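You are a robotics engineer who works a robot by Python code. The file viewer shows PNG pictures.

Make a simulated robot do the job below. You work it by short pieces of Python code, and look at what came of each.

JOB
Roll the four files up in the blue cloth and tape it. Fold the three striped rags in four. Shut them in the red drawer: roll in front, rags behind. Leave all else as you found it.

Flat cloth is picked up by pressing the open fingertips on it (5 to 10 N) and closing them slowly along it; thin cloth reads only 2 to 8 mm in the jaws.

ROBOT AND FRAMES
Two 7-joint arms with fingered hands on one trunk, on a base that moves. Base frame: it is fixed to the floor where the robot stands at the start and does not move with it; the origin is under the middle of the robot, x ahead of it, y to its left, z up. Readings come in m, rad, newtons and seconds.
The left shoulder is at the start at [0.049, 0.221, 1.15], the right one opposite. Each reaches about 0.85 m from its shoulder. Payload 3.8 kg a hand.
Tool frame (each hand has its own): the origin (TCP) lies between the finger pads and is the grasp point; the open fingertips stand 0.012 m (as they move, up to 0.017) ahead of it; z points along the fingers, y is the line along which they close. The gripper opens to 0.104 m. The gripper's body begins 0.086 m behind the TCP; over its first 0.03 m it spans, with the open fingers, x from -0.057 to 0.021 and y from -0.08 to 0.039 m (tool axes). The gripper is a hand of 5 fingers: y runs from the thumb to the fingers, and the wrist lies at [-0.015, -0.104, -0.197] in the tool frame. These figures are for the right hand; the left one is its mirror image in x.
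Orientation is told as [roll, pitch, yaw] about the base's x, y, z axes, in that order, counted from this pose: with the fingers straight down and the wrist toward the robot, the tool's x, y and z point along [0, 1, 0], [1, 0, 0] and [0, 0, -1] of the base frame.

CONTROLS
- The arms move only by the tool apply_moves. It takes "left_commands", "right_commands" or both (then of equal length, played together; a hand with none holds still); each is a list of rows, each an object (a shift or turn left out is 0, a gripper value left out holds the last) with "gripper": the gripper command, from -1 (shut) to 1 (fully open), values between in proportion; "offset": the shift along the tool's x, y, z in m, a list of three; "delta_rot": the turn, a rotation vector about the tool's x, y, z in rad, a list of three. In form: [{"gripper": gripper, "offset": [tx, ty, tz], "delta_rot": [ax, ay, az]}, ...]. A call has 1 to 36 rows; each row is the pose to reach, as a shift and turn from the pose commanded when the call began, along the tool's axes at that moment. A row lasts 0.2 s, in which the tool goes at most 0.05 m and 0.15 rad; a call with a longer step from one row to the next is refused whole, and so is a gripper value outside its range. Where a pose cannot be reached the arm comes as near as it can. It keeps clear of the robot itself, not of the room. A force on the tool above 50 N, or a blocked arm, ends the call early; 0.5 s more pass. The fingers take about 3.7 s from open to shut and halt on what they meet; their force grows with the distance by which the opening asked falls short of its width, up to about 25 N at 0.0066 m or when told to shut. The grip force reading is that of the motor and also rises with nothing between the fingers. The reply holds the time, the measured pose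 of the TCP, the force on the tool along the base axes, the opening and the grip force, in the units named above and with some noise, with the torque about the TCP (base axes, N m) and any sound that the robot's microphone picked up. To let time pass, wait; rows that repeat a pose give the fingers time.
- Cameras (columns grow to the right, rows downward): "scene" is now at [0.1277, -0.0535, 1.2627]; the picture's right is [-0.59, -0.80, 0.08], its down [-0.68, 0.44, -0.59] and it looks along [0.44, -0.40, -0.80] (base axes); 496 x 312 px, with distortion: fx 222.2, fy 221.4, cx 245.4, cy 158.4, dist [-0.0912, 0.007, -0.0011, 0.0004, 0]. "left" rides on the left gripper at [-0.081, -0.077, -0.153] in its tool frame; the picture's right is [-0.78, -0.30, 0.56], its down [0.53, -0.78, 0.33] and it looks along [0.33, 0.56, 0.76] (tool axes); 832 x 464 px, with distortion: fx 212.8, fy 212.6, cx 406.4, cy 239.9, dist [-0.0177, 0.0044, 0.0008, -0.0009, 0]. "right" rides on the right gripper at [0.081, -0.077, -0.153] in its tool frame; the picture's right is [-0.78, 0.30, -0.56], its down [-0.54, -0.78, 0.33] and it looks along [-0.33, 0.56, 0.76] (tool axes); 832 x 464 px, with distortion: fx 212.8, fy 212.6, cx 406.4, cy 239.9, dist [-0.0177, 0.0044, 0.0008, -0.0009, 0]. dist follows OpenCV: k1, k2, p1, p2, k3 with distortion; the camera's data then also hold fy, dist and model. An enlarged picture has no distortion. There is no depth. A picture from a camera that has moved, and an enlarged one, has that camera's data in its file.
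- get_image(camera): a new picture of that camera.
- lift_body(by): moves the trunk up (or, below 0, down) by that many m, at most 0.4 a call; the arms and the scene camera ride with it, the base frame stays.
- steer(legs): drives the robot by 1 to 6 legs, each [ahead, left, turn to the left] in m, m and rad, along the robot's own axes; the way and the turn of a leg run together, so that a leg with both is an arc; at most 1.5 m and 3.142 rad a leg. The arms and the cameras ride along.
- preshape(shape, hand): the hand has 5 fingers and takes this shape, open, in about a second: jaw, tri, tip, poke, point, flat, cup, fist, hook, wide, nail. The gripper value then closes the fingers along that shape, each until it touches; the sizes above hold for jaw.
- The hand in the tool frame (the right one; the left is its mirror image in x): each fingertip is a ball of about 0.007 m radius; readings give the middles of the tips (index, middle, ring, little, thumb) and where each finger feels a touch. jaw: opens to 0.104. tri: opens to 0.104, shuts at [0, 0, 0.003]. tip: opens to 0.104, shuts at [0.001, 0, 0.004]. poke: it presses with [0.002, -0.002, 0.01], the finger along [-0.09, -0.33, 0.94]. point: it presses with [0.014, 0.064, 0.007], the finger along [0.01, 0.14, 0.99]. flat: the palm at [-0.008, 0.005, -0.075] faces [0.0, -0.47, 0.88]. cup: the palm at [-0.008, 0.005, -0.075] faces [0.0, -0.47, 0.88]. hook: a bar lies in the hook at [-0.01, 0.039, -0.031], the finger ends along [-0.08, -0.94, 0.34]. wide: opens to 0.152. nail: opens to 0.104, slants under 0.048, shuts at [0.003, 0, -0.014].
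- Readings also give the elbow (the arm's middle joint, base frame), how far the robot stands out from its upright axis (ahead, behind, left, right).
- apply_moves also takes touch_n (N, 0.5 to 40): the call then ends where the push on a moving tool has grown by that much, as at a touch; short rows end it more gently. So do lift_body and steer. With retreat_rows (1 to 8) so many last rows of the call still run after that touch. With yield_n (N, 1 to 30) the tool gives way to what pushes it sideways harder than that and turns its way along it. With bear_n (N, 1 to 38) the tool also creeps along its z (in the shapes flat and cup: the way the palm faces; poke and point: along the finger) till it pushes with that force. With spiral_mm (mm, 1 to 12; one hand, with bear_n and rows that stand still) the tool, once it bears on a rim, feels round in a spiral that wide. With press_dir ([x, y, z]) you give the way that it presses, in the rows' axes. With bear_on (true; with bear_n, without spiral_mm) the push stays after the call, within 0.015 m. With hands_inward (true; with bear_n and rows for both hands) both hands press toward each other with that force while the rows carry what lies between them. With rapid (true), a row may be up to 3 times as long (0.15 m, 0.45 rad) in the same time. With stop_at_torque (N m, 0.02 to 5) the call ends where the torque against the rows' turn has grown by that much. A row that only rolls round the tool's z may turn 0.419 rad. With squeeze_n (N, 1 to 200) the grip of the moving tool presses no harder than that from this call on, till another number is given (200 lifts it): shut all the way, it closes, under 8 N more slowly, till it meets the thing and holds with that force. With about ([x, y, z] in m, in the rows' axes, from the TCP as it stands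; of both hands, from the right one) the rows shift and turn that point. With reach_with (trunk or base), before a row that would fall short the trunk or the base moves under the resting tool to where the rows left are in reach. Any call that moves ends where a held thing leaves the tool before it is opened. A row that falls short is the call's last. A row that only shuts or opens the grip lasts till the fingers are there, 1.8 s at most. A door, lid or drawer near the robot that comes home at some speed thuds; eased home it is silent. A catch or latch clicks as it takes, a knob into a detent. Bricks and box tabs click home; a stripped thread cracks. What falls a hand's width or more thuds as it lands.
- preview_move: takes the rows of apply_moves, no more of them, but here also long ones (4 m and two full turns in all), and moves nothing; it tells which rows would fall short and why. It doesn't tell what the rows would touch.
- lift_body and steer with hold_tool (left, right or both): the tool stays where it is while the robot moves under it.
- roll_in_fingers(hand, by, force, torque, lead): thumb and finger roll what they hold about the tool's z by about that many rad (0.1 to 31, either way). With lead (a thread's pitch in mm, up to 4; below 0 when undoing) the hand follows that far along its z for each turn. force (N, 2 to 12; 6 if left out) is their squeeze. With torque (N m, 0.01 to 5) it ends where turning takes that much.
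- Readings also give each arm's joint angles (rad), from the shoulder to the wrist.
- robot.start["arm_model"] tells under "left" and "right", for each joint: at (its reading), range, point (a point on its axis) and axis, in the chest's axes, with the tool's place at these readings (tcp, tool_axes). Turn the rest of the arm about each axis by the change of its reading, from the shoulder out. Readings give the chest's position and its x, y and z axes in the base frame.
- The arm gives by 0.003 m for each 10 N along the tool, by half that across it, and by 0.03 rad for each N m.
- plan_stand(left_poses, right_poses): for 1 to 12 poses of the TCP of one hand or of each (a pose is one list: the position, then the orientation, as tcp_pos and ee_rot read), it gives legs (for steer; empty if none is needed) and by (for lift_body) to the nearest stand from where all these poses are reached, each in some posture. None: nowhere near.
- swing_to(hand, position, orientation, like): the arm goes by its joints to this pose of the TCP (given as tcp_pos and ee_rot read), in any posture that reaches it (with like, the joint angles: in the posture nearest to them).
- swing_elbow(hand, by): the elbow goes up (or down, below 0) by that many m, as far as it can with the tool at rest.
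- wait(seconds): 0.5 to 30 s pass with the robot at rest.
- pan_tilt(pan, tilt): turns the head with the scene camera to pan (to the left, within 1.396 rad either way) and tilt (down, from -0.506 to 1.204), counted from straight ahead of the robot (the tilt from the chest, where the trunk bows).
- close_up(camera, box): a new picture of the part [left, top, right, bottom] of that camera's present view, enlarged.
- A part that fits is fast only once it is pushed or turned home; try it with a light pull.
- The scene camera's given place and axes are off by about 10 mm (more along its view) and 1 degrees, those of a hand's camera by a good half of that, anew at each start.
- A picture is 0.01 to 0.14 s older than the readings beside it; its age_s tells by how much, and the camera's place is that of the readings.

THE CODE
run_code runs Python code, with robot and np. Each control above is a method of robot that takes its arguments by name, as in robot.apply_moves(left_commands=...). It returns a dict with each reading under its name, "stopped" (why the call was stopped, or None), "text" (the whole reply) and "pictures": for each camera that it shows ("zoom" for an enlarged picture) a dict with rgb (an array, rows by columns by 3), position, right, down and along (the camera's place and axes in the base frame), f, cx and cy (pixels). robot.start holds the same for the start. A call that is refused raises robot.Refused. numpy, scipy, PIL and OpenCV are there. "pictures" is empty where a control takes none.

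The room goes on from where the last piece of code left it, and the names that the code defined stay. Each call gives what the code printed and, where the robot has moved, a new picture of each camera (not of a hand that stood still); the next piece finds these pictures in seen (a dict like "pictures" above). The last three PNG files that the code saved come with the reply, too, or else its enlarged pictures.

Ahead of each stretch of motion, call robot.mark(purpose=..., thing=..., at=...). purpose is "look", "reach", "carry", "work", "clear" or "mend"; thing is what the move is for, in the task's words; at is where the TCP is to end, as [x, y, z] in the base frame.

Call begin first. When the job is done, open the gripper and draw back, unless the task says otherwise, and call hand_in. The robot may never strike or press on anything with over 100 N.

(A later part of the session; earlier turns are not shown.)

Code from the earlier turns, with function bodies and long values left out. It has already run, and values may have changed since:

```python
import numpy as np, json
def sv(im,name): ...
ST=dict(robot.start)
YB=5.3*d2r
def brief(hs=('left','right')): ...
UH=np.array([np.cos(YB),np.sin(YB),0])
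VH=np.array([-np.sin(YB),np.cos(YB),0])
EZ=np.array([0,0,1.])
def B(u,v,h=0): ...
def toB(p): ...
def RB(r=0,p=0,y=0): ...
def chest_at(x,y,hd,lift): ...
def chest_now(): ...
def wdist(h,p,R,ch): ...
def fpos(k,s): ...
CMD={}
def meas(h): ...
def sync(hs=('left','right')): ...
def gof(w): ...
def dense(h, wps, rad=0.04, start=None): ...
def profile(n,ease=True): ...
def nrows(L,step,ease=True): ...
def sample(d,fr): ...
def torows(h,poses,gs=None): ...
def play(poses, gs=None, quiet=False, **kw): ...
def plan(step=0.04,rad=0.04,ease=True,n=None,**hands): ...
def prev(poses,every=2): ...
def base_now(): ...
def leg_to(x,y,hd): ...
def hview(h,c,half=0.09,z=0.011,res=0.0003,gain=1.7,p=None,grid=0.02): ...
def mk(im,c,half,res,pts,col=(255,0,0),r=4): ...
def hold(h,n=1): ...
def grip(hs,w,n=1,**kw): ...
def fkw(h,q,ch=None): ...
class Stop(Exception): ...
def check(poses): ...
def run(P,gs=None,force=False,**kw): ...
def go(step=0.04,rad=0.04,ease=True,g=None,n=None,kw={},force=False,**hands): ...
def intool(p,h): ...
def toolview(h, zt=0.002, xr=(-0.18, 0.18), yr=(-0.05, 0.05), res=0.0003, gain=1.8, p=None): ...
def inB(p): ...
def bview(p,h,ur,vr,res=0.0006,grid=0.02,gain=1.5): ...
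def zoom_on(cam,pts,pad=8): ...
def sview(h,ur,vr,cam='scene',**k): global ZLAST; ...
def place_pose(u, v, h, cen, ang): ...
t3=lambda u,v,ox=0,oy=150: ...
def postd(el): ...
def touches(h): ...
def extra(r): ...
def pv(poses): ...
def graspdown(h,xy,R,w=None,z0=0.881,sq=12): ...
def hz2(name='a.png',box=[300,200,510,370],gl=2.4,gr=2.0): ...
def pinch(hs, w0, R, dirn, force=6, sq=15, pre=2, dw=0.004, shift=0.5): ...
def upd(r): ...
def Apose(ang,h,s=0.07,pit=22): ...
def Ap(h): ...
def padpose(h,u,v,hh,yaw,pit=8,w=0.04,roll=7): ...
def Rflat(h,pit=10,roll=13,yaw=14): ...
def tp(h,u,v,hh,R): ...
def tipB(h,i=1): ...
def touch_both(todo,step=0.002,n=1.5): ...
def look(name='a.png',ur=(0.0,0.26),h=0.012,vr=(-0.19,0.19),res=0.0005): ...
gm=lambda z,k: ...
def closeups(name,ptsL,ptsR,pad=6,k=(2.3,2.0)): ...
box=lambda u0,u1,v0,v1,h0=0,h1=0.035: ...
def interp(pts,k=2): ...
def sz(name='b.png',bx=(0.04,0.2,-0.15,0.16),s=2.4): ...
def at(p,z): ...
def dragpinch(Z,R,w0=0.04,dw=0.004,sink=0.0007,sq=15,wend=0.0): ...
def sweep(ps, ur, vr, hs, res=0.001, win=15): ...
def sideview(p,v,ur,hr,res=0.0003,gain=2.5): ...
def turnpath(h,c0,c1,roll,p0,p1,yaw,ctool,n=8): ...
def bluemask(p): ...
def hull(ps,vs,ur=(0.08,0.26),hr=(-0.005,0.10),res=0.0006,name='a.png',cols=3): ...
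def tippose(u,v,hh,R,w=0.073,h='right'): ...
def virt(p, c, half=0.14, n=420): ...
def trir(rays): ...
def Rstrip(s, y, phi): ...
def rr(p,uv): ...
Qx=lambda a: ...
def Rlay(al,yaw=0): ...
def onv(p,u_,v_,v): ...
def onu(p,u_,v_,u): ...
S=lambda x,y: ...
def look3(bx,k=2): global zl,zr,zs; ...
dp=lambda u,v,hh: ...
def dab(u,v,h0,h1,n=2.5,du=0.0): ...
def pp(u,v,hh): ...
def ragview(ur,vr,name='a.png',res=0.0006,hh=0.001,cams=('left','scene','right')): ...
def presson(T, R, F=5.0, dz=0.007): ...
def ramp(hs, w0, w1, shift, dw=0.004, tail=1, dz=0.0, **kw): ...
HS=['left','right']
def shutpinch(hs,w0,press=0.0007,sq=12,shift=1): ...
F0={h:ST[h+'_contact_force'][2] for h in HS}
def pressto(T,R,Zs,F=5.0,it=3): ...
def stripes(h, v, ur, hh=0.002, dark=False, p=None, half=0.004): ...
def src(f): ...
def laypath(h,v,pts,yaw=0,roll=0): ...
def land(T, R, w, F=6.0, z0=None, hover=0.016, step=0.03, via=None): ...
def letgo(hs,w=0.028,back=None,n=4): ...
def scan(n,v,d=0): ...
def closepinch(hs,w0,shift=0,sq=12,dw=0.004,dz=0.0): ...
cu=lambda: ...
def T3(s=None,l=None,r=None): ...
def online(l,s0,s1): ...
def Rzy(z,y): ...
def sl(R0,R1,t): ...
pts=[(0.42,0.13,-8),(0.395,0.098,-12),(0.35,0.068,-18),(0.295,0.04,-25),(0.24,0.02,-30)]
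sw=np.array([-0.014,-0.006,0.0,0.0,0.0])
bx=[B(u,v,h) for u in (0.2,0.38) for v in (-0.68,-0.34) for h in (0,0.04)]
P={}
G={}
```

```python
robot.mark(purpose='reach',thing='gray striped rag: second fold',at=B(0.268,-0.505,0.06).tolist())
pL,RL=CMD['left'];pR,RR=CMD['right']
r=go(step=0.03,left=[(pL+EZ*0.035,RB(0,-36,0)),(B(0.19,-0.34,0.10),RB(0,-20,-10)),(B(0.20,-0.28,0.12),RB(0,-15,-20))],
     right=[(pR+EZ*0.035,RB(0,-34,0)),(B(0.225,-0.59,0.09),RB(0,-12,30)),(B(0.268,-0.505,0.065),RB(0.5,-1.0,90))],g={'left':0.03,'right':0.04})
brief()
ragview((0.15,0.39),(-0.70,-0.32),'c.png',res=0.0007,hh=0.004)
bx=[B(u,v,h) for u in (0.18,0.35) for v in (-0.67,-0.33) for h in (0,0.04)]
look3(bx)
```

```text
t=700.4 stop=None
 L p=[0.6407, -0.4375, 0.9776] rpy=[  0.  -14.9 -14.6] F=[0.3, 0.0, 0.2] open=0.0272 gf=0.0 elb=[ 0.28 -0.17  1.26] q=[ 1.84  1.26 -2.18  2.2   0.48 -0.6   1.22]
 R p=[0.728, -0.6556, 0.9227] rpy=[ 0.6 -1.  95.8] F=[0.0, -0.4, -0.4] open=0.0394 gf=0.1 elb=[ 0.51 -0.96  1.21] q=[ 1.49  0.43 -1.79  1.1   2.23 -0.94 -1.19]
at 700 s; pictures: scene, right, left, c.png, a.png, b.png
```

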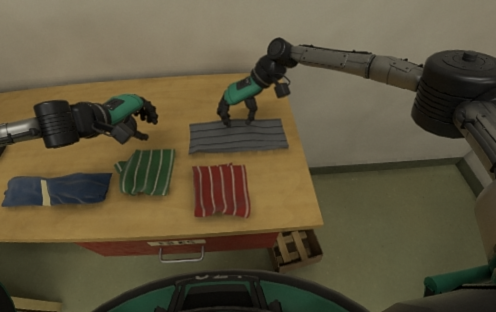

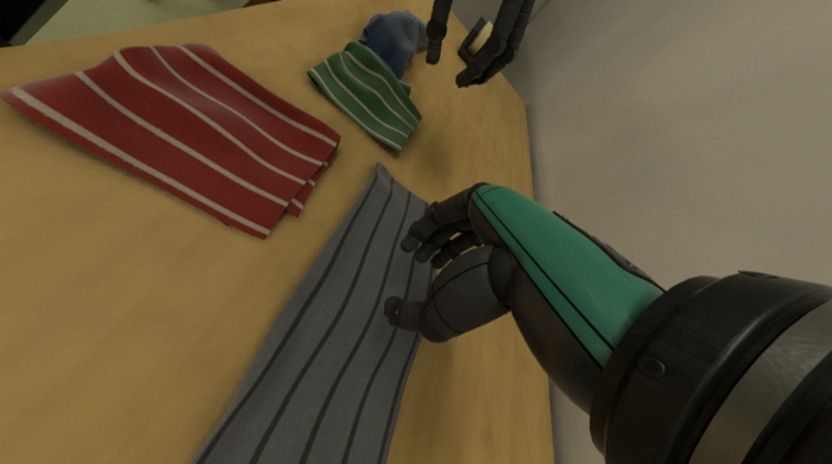

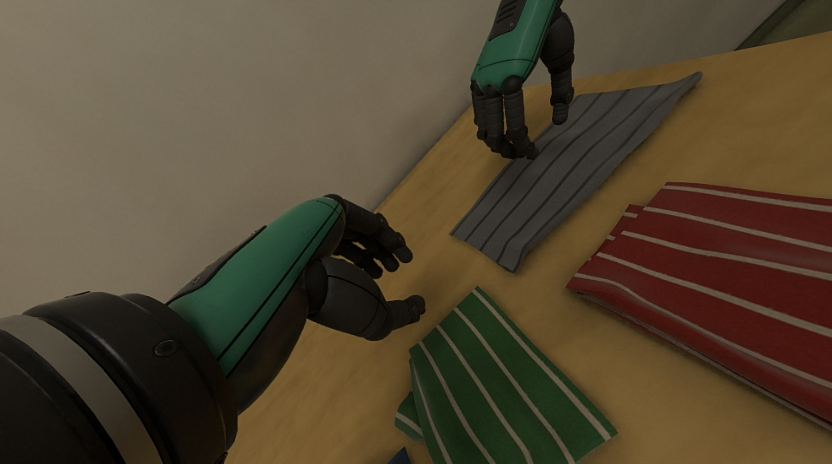

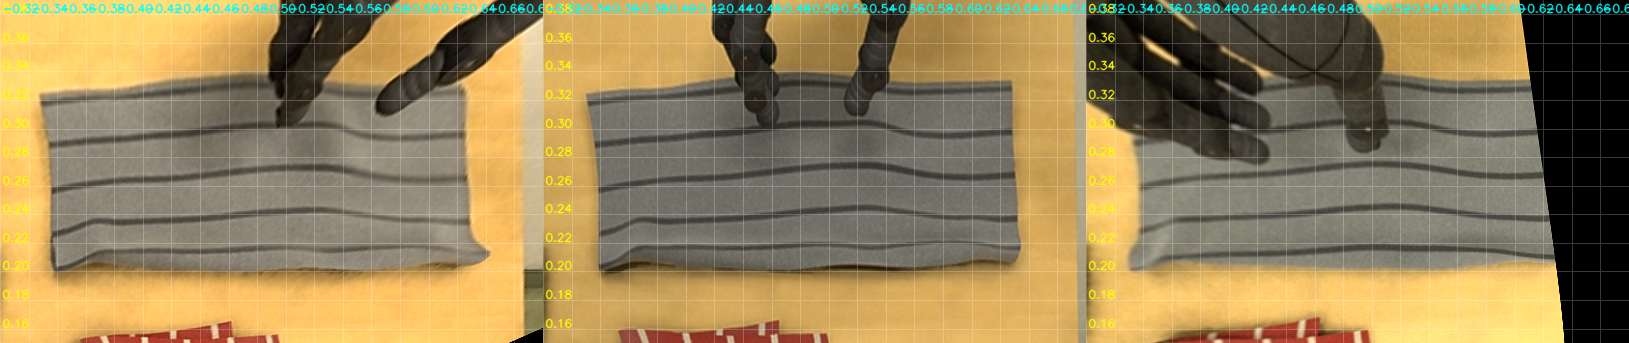

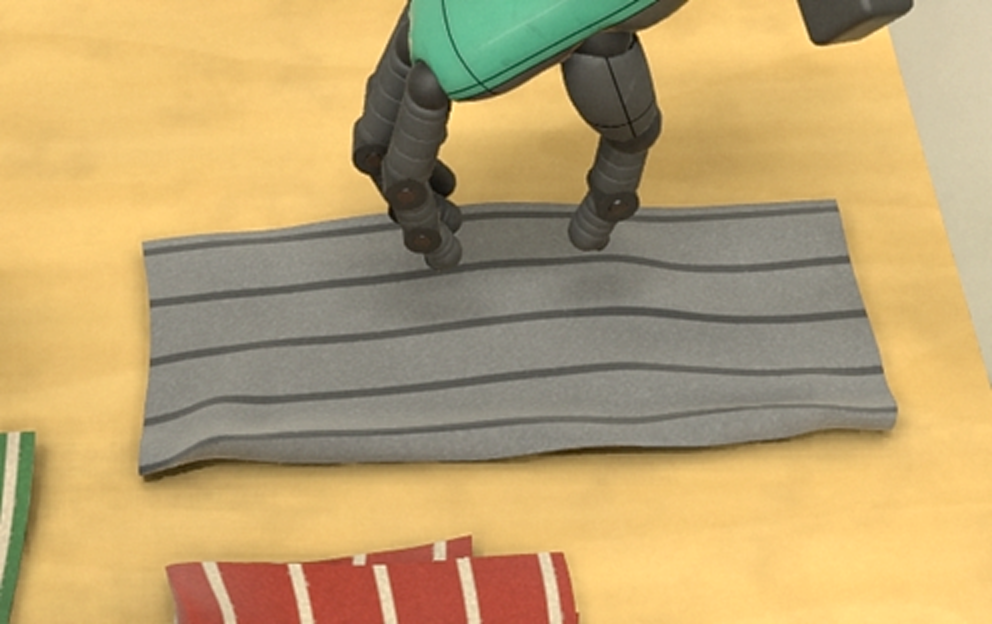

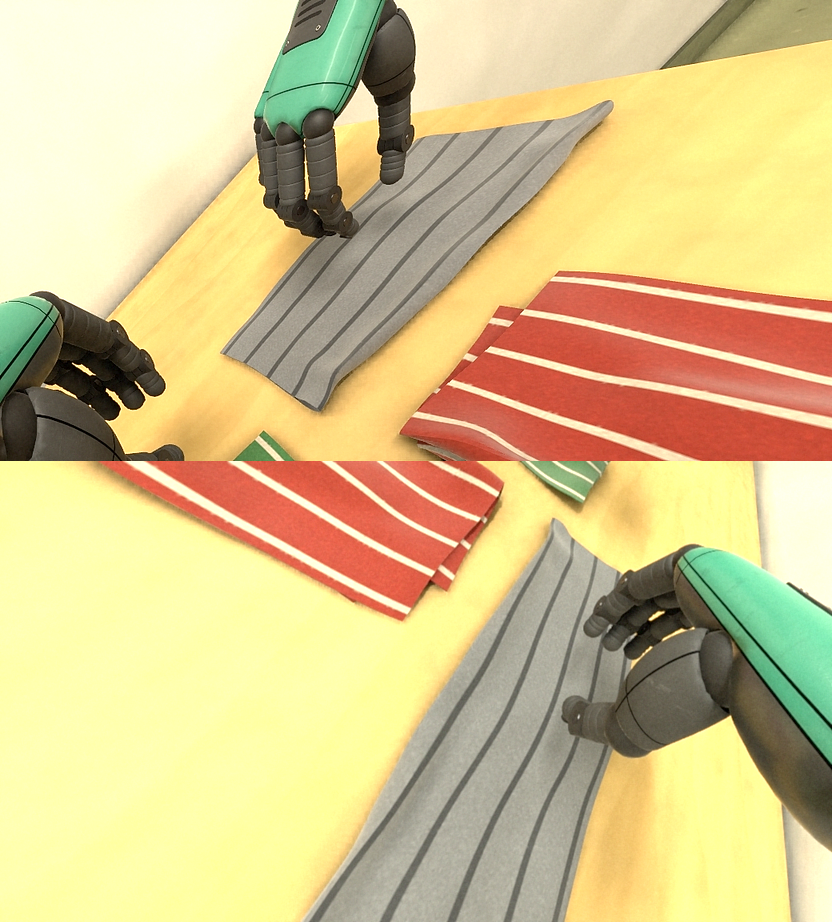

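```python
robot.mark(purpose='reach',thing='gray striped rag: middle of the doubled rag',at=B(0.264,-0.501,0.014).tolist())
R2={'right':RB(0.5,-1.0,91.5)}
Zs=land({'right':(0.264,-0.501)},R2,0.04,F=7.0,hover=0.01)
robot.mark(purpose='work',thing='gray striped rag: pinch the middle for the second fold',at=B(0.264,-0.501,0.012).tolist())
closepinch(['right'],0.04,dz=-0.001)
ragview((0.15,0.39),(-0.70,-0.32),'c.png',res=0.0007,hh=0.004)
bx=[B(u,v,h) for u in (0.2,0.34) for v in (-0.59,-0.41) for h in (0,0.04)]
look3(bx)
```

```text
> stopped in row 5 (right hand): the force on the tool changed by as much as was asked; the commanded pose now lies on the row's line, as far along as the tool got
{'right': 1.0} {'right': np.float64(0.8728)}
{'right': 5.9} {'right': np.float64(0.8703)}
t=703.4 stop=None
 R p=[0.7244, -0.6513, 0.873] rpy=[ 0.5 -0.9 97.1] F=[0.0, -0.2, 5.7] open=0.0384 gf=0.0 elb=[ 0.51 -0.94  1.18] q=[ 1.39  0.36 -1.79  0.99  2.24 -0.92 -1.29]
None [[0.2567, -0.4739, 0.0122], [0.2742, -0.4728, 0.0116], [0.2911, -0.4726, 0.0143], [0.2644, -0.5279, 0.0112]]
  > left_mean force: [0.21, -0.07, 0.06]
  > right_mean force: [0.55, 0.01, 3.44]
t=706.9 stop=None
 R p=[0.7252, -0.6512, 0.8714] rpy=[ 0.6 -1.1 97. ] F=[0.7, -0.1, 3.7] open=0.0109 gf=12.0 elb=[ 0.51 -0.94  1.18] q=[ 1.39  0.36 -1.79  0.98  2.25 -0.92 -1.3 ]
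None [[0.0061, 0.0115, 0.0036], [-0.0103, 0.0104, 0.0026], [0.0013, -0.0016, 0.0001]]
at 707 s; pictures: scene, right, c.png, a.png, b.png
```

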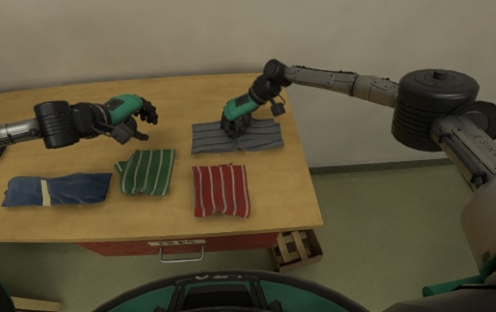

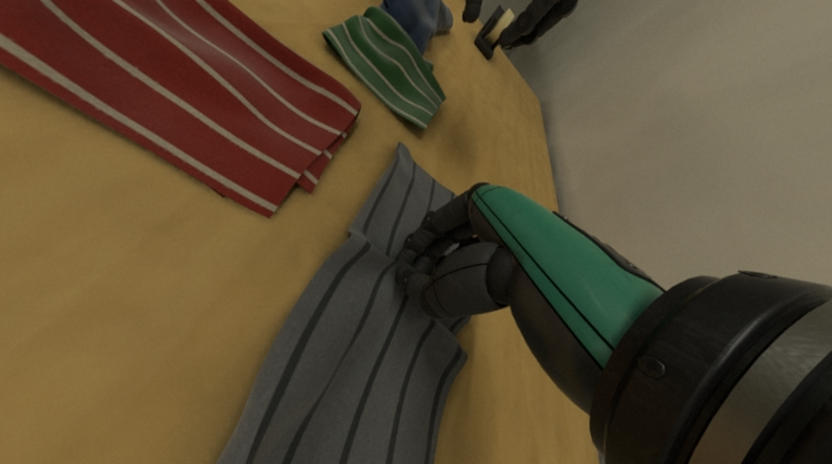

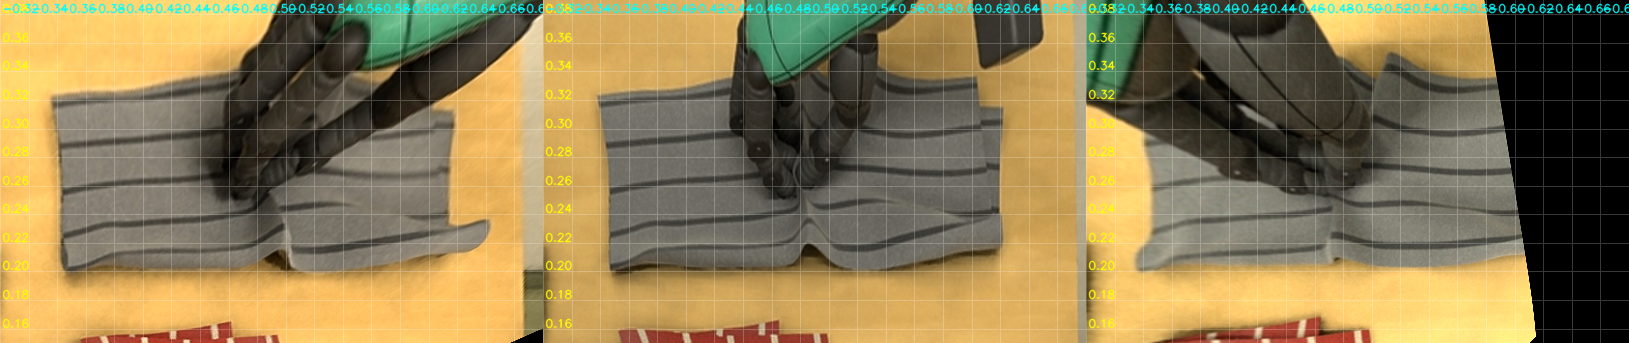

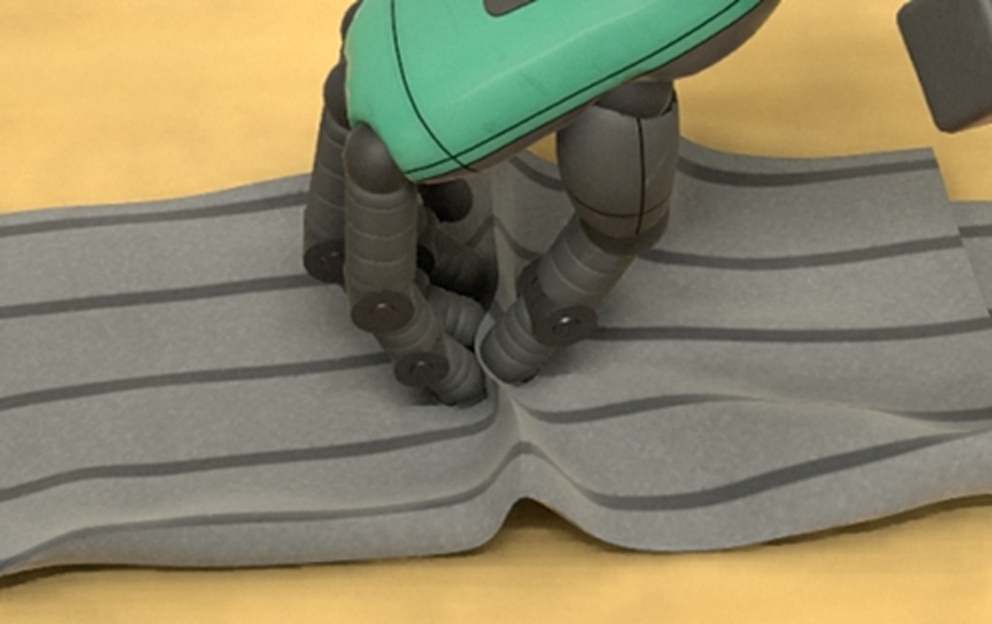

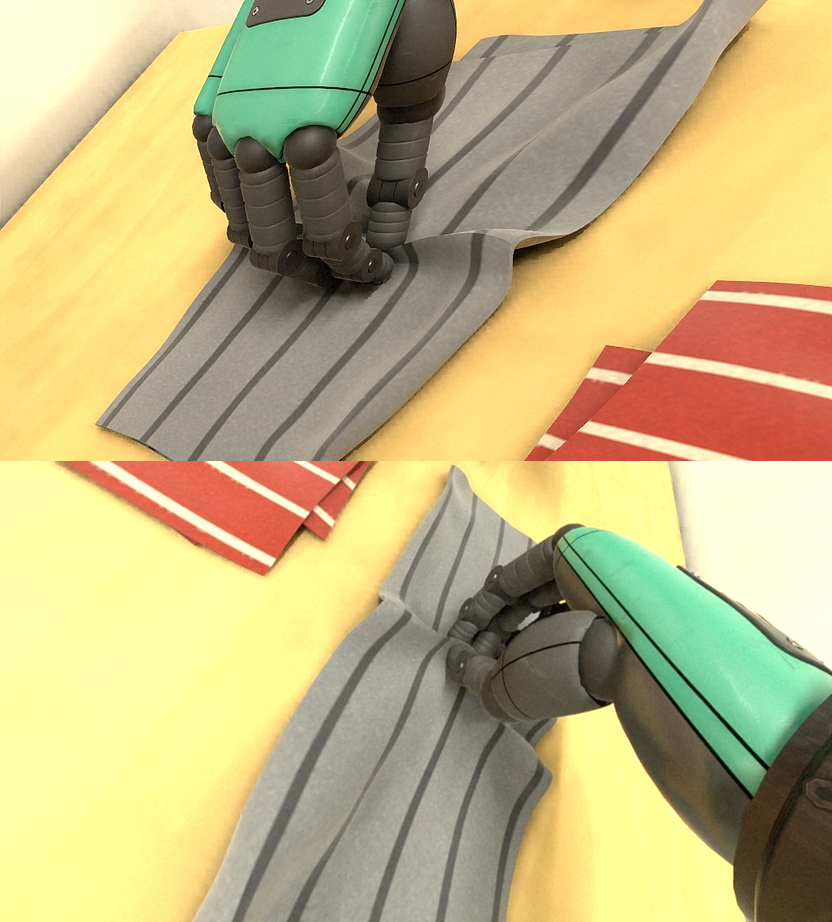

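```python
robot.mark(purpose='work',thing='gray striped rag: second fold, lift its middle',at=B(0.264,-0.501,0.045).tolist())
p,R=CMD['right']
r=go(step=0.008,right=[(p+EZ*0.035,R)])
brief(['right'])
ragview((0.15,0.39),(-0.70,-0.32),'c.png',res=0.0007,hh=0.004)
bx=[B(u,v,h) for u in (0.19,0.35) for v in (-0.64,-0.37) for h in (0,0.05)]
look3(bx)
```

```text
t=708.4 stop=None
 R p=[0.7243, -0.6513, 0.9047] rpy=[ 0.6 -1.1 97.1] F=[0.1, -0.2, -0.6] open=0.0102 gf=11.7 elb=[ 0.51 -0.95  1.2 ] q=[ 1.44  0.4  -1.77  1.07  2.22 -0.94 -1.23]
at 709 s; pictures: scene, right, c.png, a.png, b.png
```

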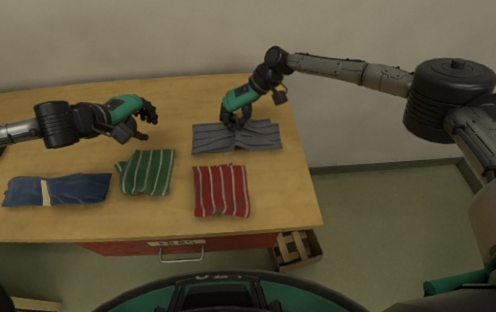

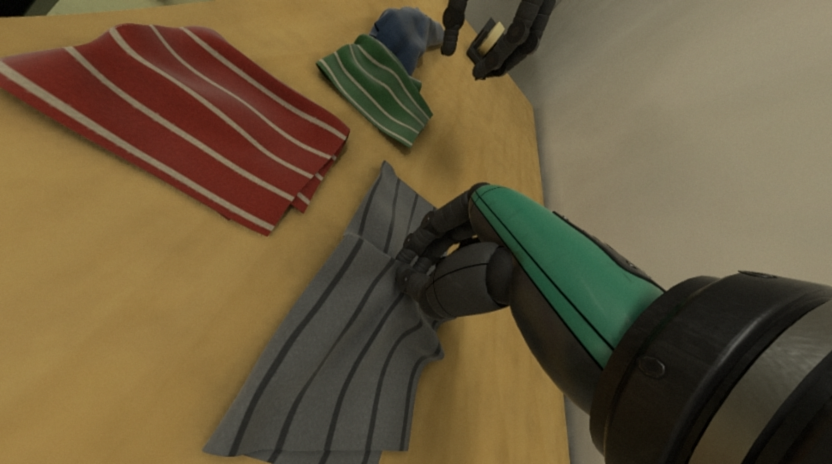

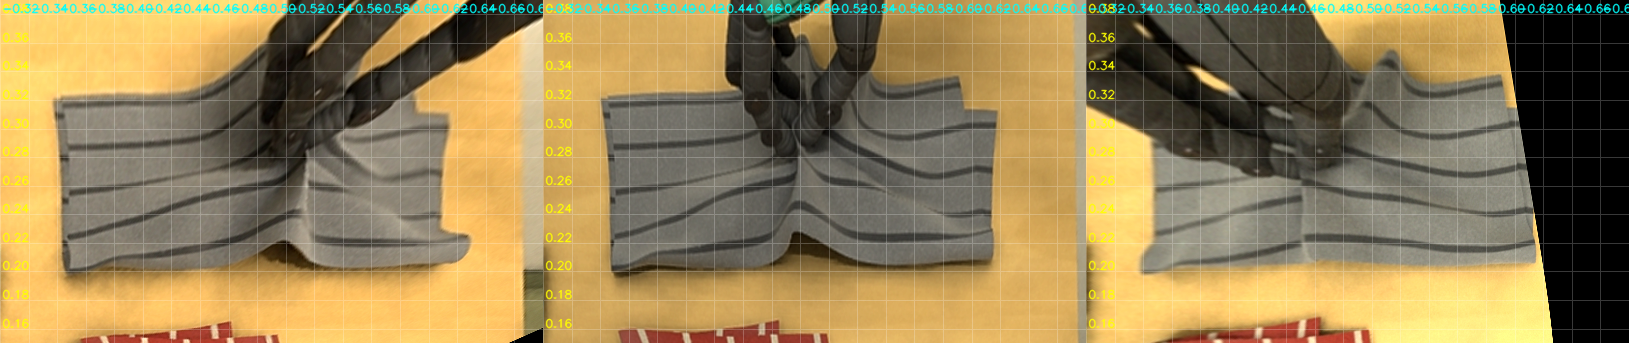

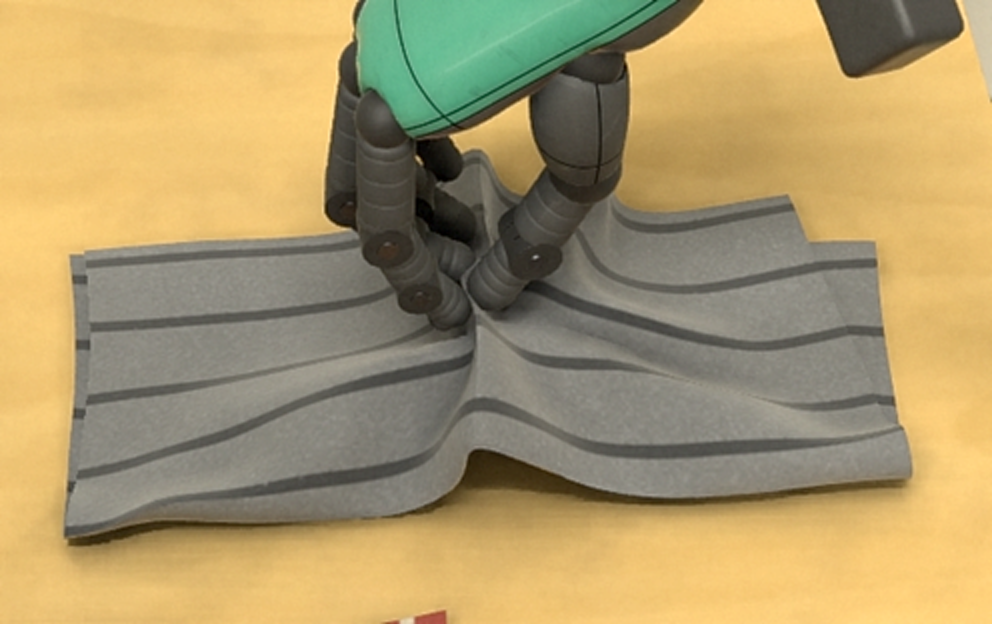

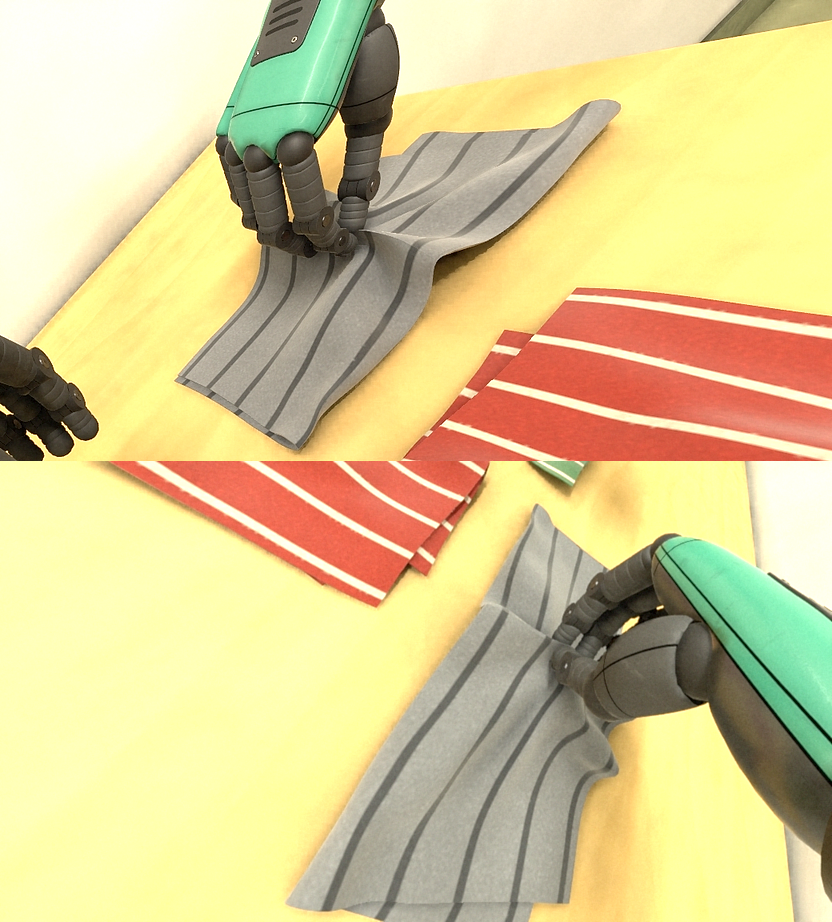

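```python
robot.mark(purpose='mend',thing='gray striped rag: only one layer was pinched, pinch again',at=B(0.262,-0.501,0.012).tolist())
p,R=CMD['right']
r=go(step=0.01,right=[(at(B(0.264,-0.501,0),0.8722),R)])
ws=list(np.linspace(0.012,0.048,9))+[0.048]*2
play({'right':[(at(B(0.264,-0.501,0)-VH*0.004*k/10,0.8725),R) for k in range(11)]},{'right':[gof(w) for w in ws]})
brief(['right'])
ragview((0.15,0.39),(-0.70,-0.32),'c.png',res=0.0007,hh=0.004)
look3(bx)
```

```text
t=713.8 stop=None
 R p=[0.7249, -0.6553, 0.873] rpy=[ 0.6 -1.  97.1] F=[0.2, -0.4, 0.8] open=0.0488 gf=0.0 elb=[ 0.51 -0.95  1.18] q=[ 1.39  0.37 -1.79  1.    2.24 -0.92 -1.3 ]
at 714 s; pictures: scene, right, c.png, a.png, b.png
```

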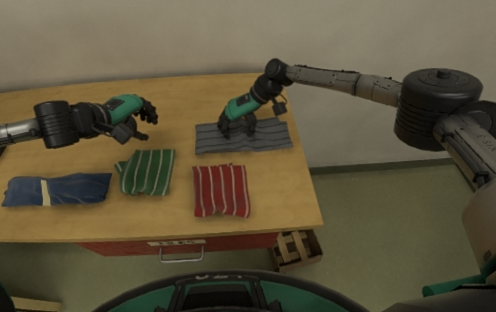

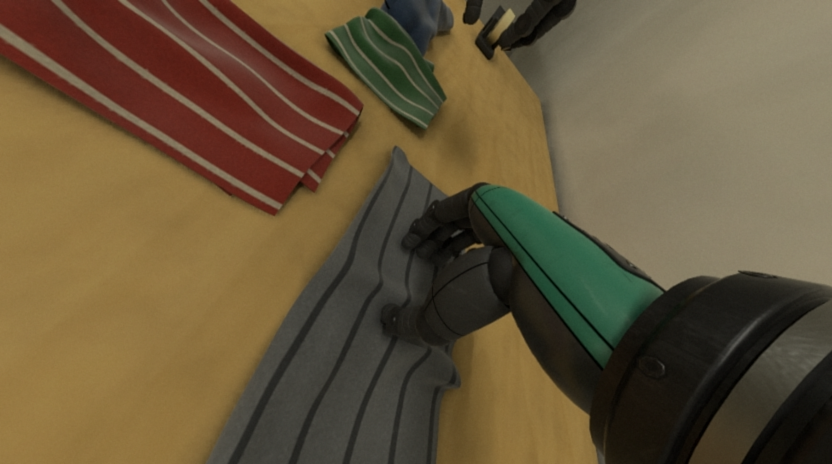

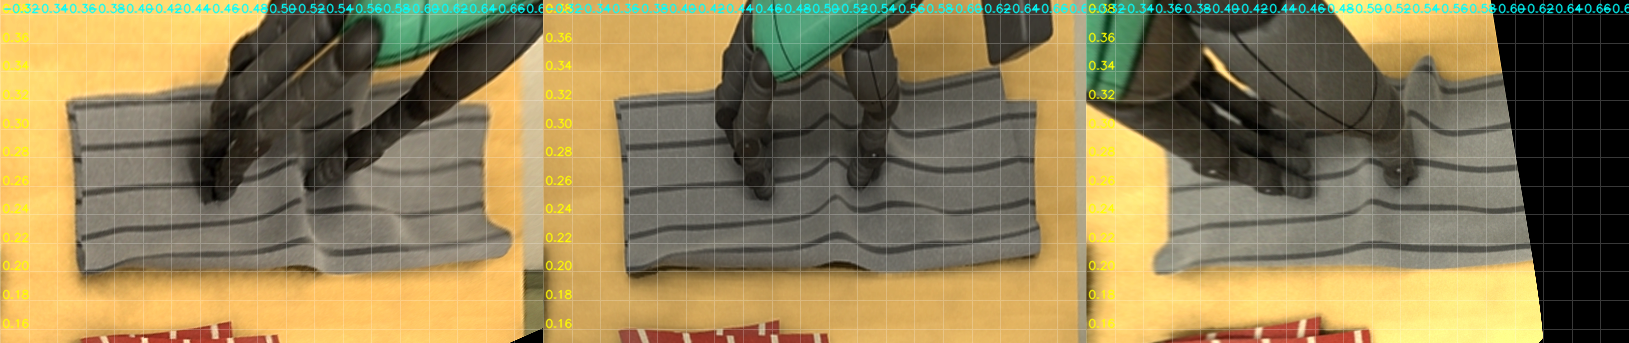

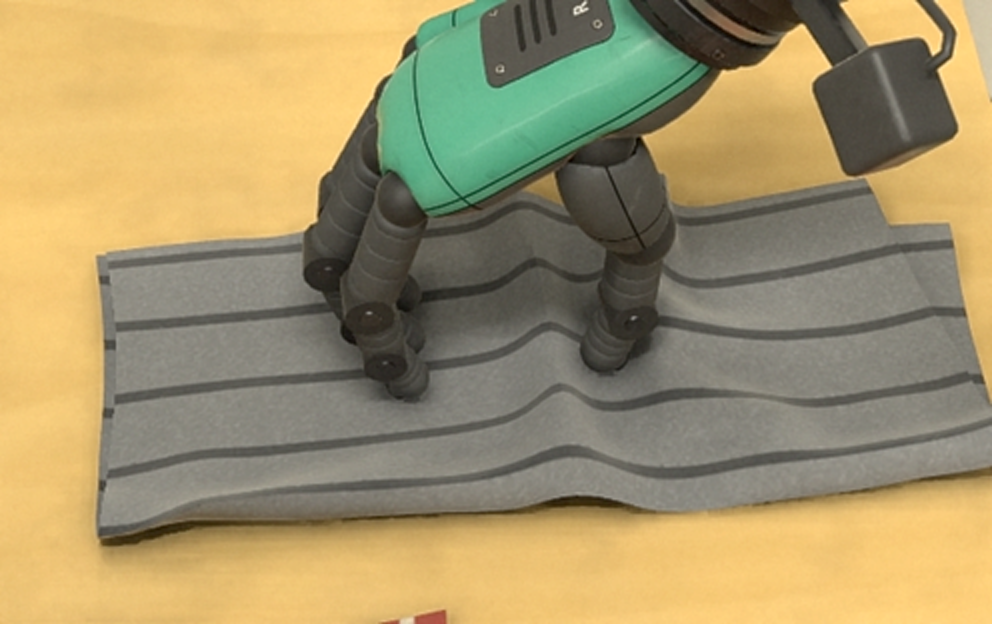

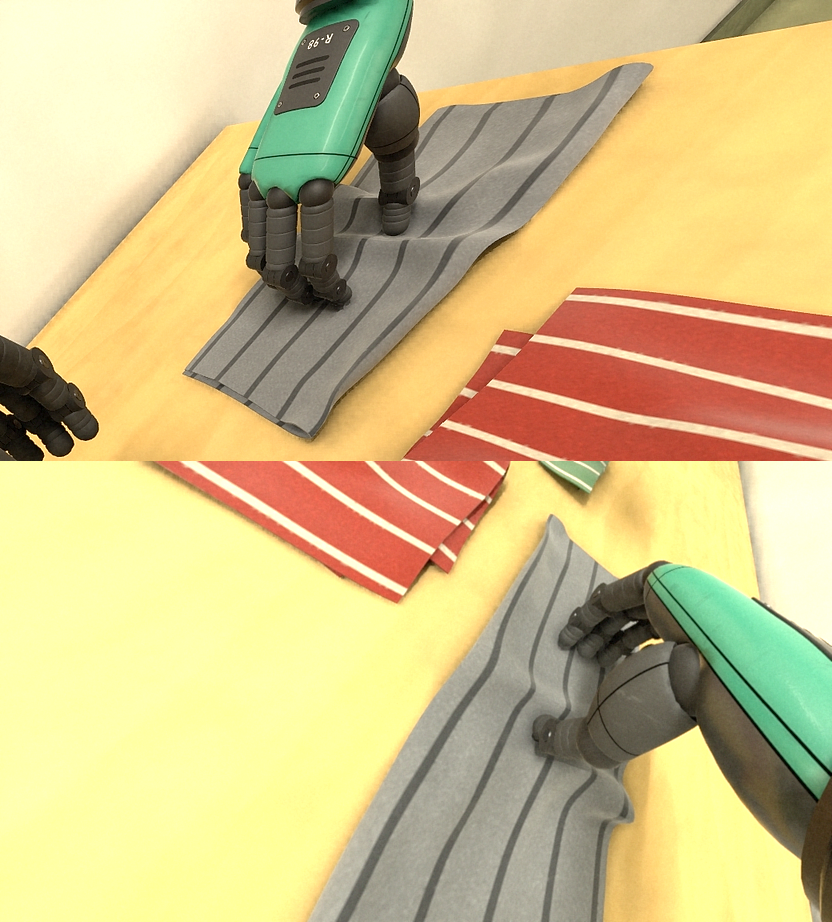

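```python
p,R=CMD['right']
r=go(step=0.008,rad=0.004,right=[(at(B(0.264,-0.506,0),0.884),R),(at(B(0.262,-0.5205,0),0.884),R),(at(B(0.262,-0.5205,0),0.878),R)])
F0['right']=ST['right_contact_force'][2]
Zs=pressto({'right':(0.262,-0.5205)},{'right':R},{'right':0.8685},F=9.0)
robot.mark(purpose='work',thing='gray striped rag: pinch the middle for the second fold',at=B(0.262,-0.5205,0.012).tolist())
closepinch(['right'],0.048,dz=-0.0015)
ragview((0.15,0.39),(-0.70,-0.32),'c.png',res=0.0007,hh=0.004)
look3(bx)
```

```text
{'right': 6.2} {'right': 0.8685}
{'right': 9.2} {'right': 0.8669444444444445}
t=716.6 stop=None
 R p=[0.7246, -0.6704, 0.8724] rpy=[ 0.4 -0.7 97. ] F=[0.0, -1.0, 9.0] open=0.0483 gf=0.0 elb=[ 0.51 -0.96  1.18] q=[ 1.38  0.41 -1.77  1.02  2.22 -0.93 -1.3 ]
None [[0.2551, -0.4884, 0.01], [0.2718, -0.4896, 0.0099], [0.2634, -0.5529, 0.011]]
  > left_mean force: [0.17, -0.05, 0.22]
  > right_mean force: [-0.36, 1.14, 8.92]
t=721.3 stop=None
 R p=[0.7249, -0.6691, 0.8709] rpy=[ 0.4 -1.5 97.1] F=[-0.3, 0.7, 10.3] open=0.0126 gf=12.0 elb=[ 0.51 -0.96  1.18] q=[ 1.37  0.41 -1.76  1.01  2.23 -0.93 -1.32]
None [[0.0056, 0.0115, 0.0025], [-0.0113, 0.0117, 0.0029], [0.0011, -0.0034, -0.0]]
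at 721 s; pictures: scene, right, c.png, a.png, b.png
```

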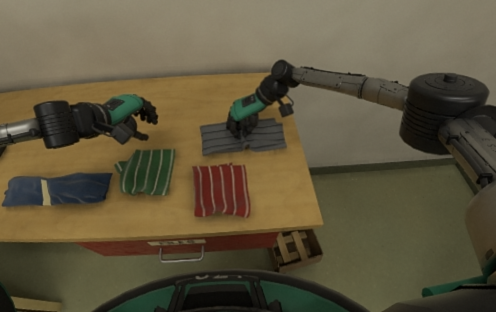

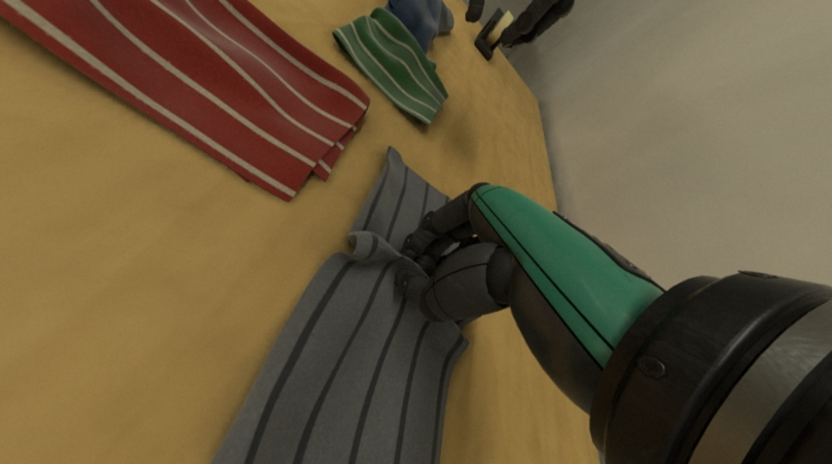

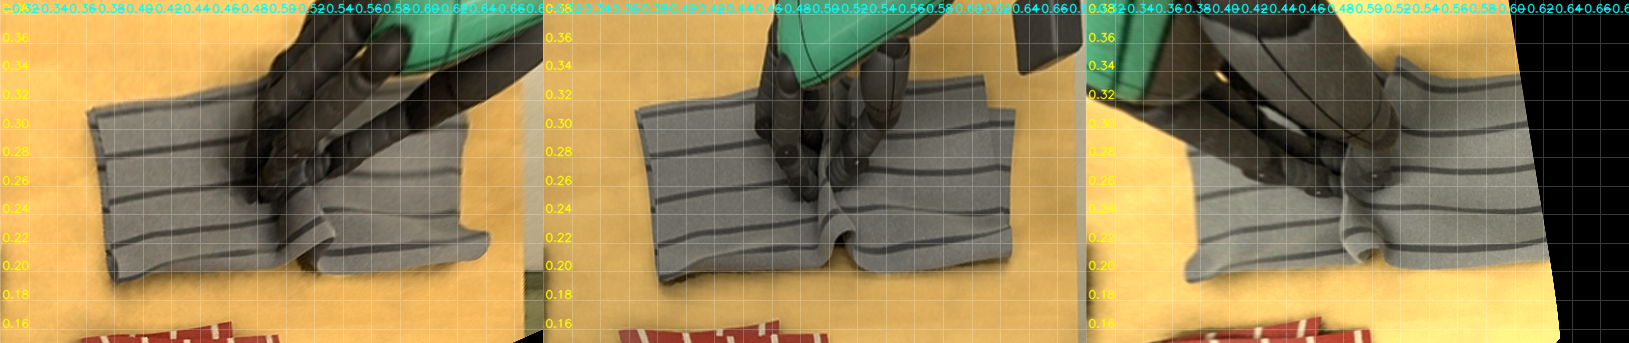

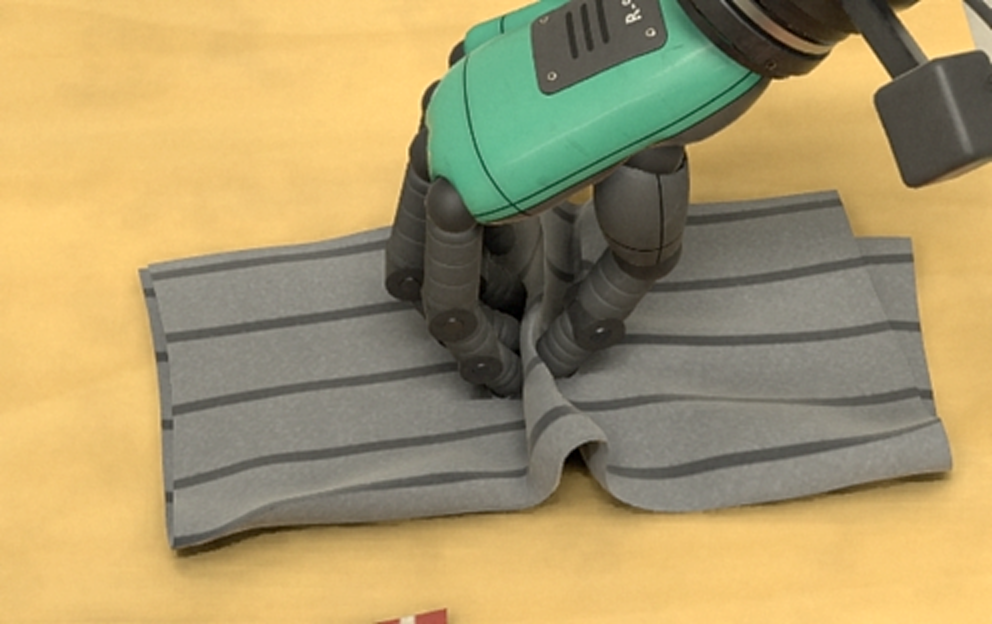

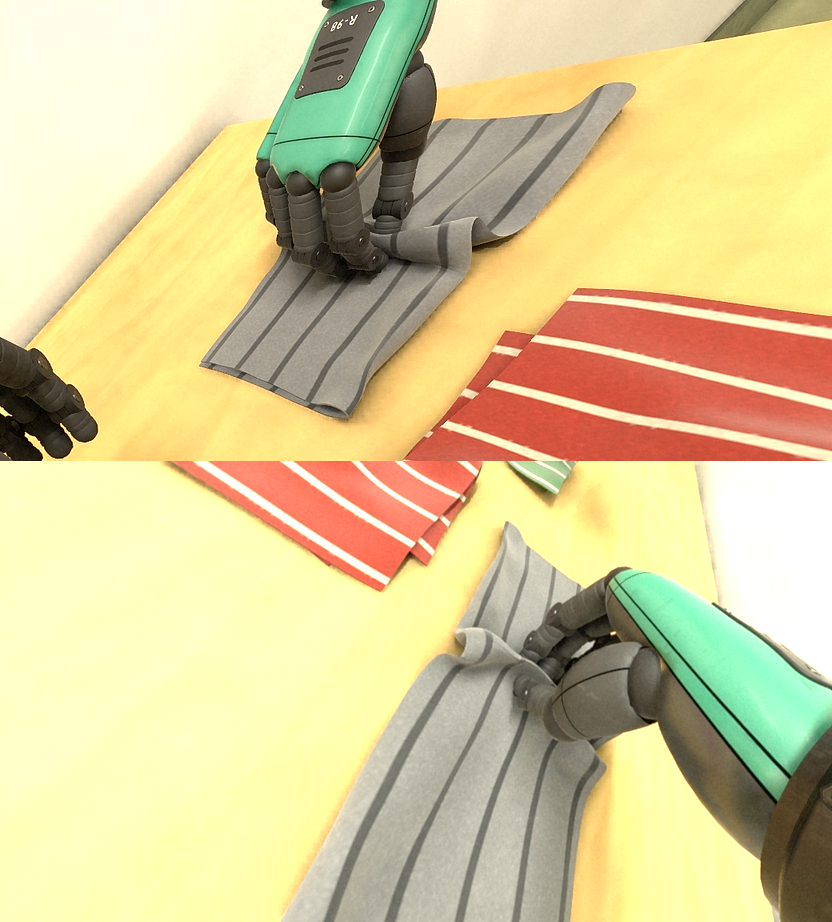

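```python
robot.mark(purpose='work',thing='gray striped rag: second fold, lift its middle',at=B(0.33,-0.58,0.2).tolist())
p,R=CMD['right']
r=go(step=0.01,ease=False,right=[(p+EZ*0.04,R)])
if not r['stopped'] and ST['right_opening']>0.008:
    r=go(step=0.022,right=[(B(0.262,-0.52,0.15),R),(B(0.29,-0.55,0.19),RB(0,-4,50)),(B(0.33,-0.58,0.2),RB(0,-6,0))])
brief(['right'])
bx=[B(u,v,h) for u in (0.27,0.39) for v in (-0.67,-0.49) for h in (0.02,0.21)]
look3(bx)
```

```text
t=729.0 stop=None
 R p=[0.7983, -0.7239, 1.0578] rpy=[ 0.  -6.2  5.6] F=[0.2, -0.4, -0.5] open=0.0082 gf=12.2 elb=[ 0.49 -1.    1.35] q=[ 2.05  0.53 -2.18  1.63  1.15 -0.85  1.34]
at 729 s; pictures: scene, right, a.png, b.png
```

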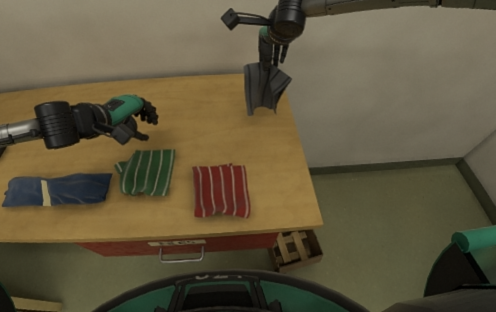

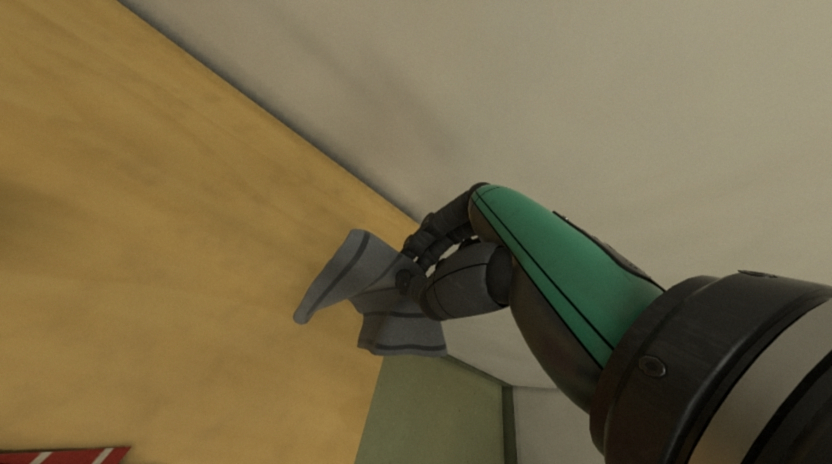

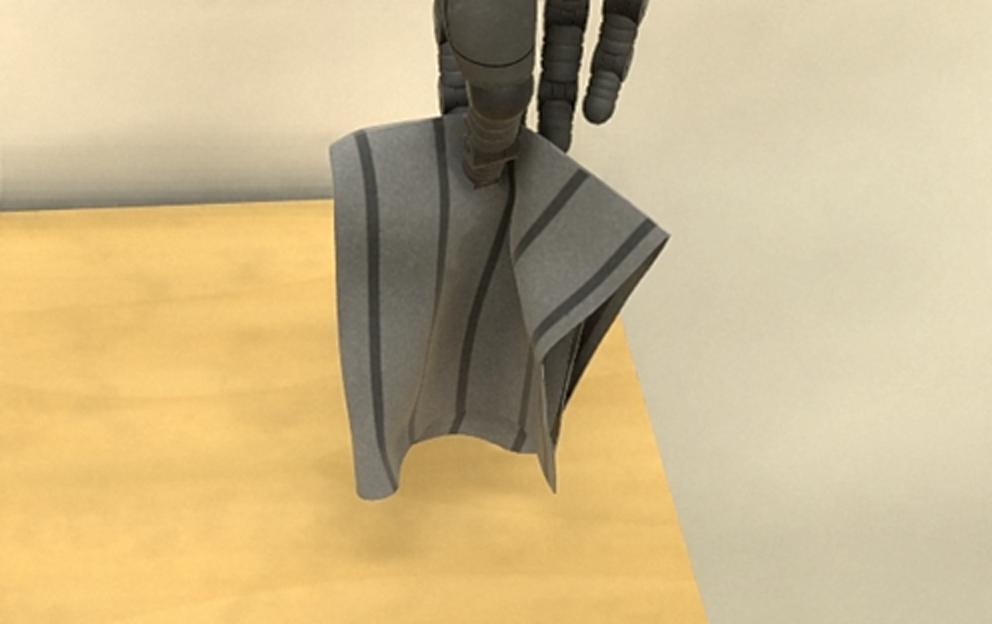

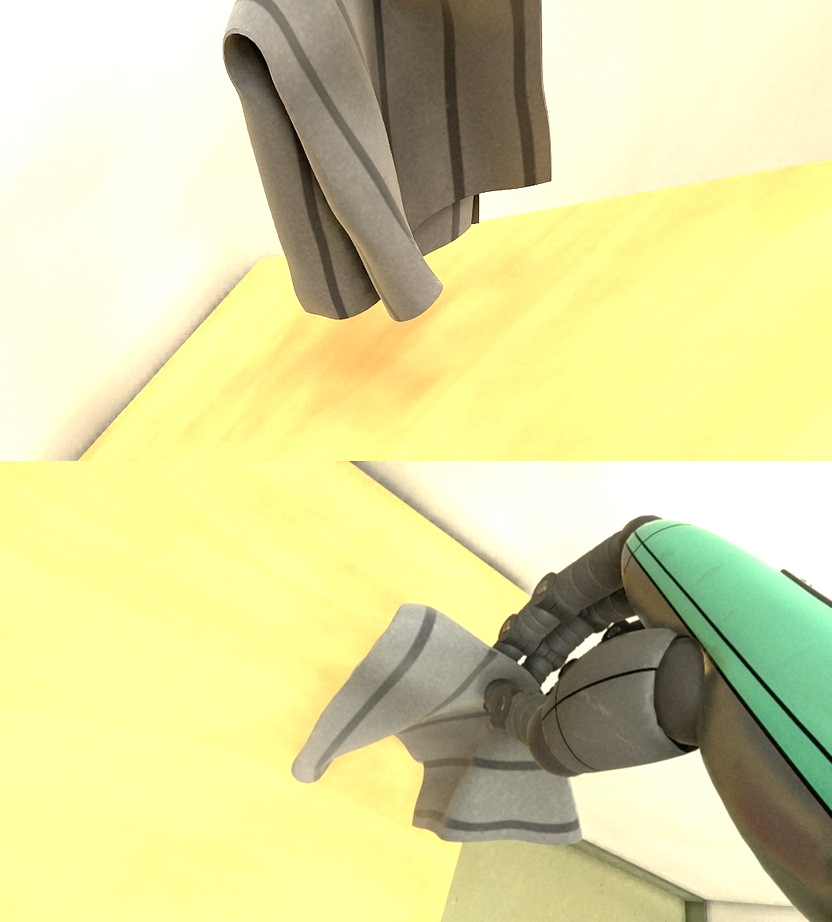

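```python
robot.mark(purpose='reach',thing='red drawer: its handle',at=B(-0.06,-0.336,-0.138).tolist())
tg=B(-0.69,-0.47,0)
r=upd(robot.steer(legs=[leg_to(tg[0],tg[1],YB)]));extra(r);sync()
r=upd(robot.lift_body(by=-0.10,hold_tool='both'));extra(r);sync();brief()
print(base_now(),toB(np.r_[base_now()[:2],0]),chest_now(),ST['stands out'])
zs=zoom_on('scene',[B(u,v,h) for u in (-0.07,0.0) for v in (-0.62,-0.04) for h in (-0.22,0.0)],3);sv(gm(zs,2.0),'a.png')
```

```text
t=734.8 stop=None
 L p=[0.2128, -0.4682, 0.9782] rpy=[  0.1 -14.9 -13.2] F=[0.0, 0.1, 0.4] open=0.0272 gf=0.0 elb=[-0.18 -0.2   1.17] q=[ 2.16  1.41 -2.07  2.37  0.92 -0.79  0.9 ]
 R p=[0.3769, -0.7509, 1.0584] rpy=[ 0.1 -6.2  6.9] F=[0.0, -0.1, -0.7] open=0.0082 gf=12.1 elb=[ 0.07 -1.05  1.28] q=[ 2.31  0.61 -2.06  1.71  1.34 -1.02  1.19]
[-0.2341 -0.7179  0.113 ] [-0.6968 -0.479  -0.858 ] (array([-0.2271, -0.715 ,  1.1561]), array([[ 0.9841, -0.1148,  0.1354],
       [ 0.1137,  0.9934,  0.0157],
       [-0.1363,  0.    ,  0.9907]])) [0.65, 0.34, 0.58, 0.44]
at 737 s; pictures: scene, right, left, a.png
```

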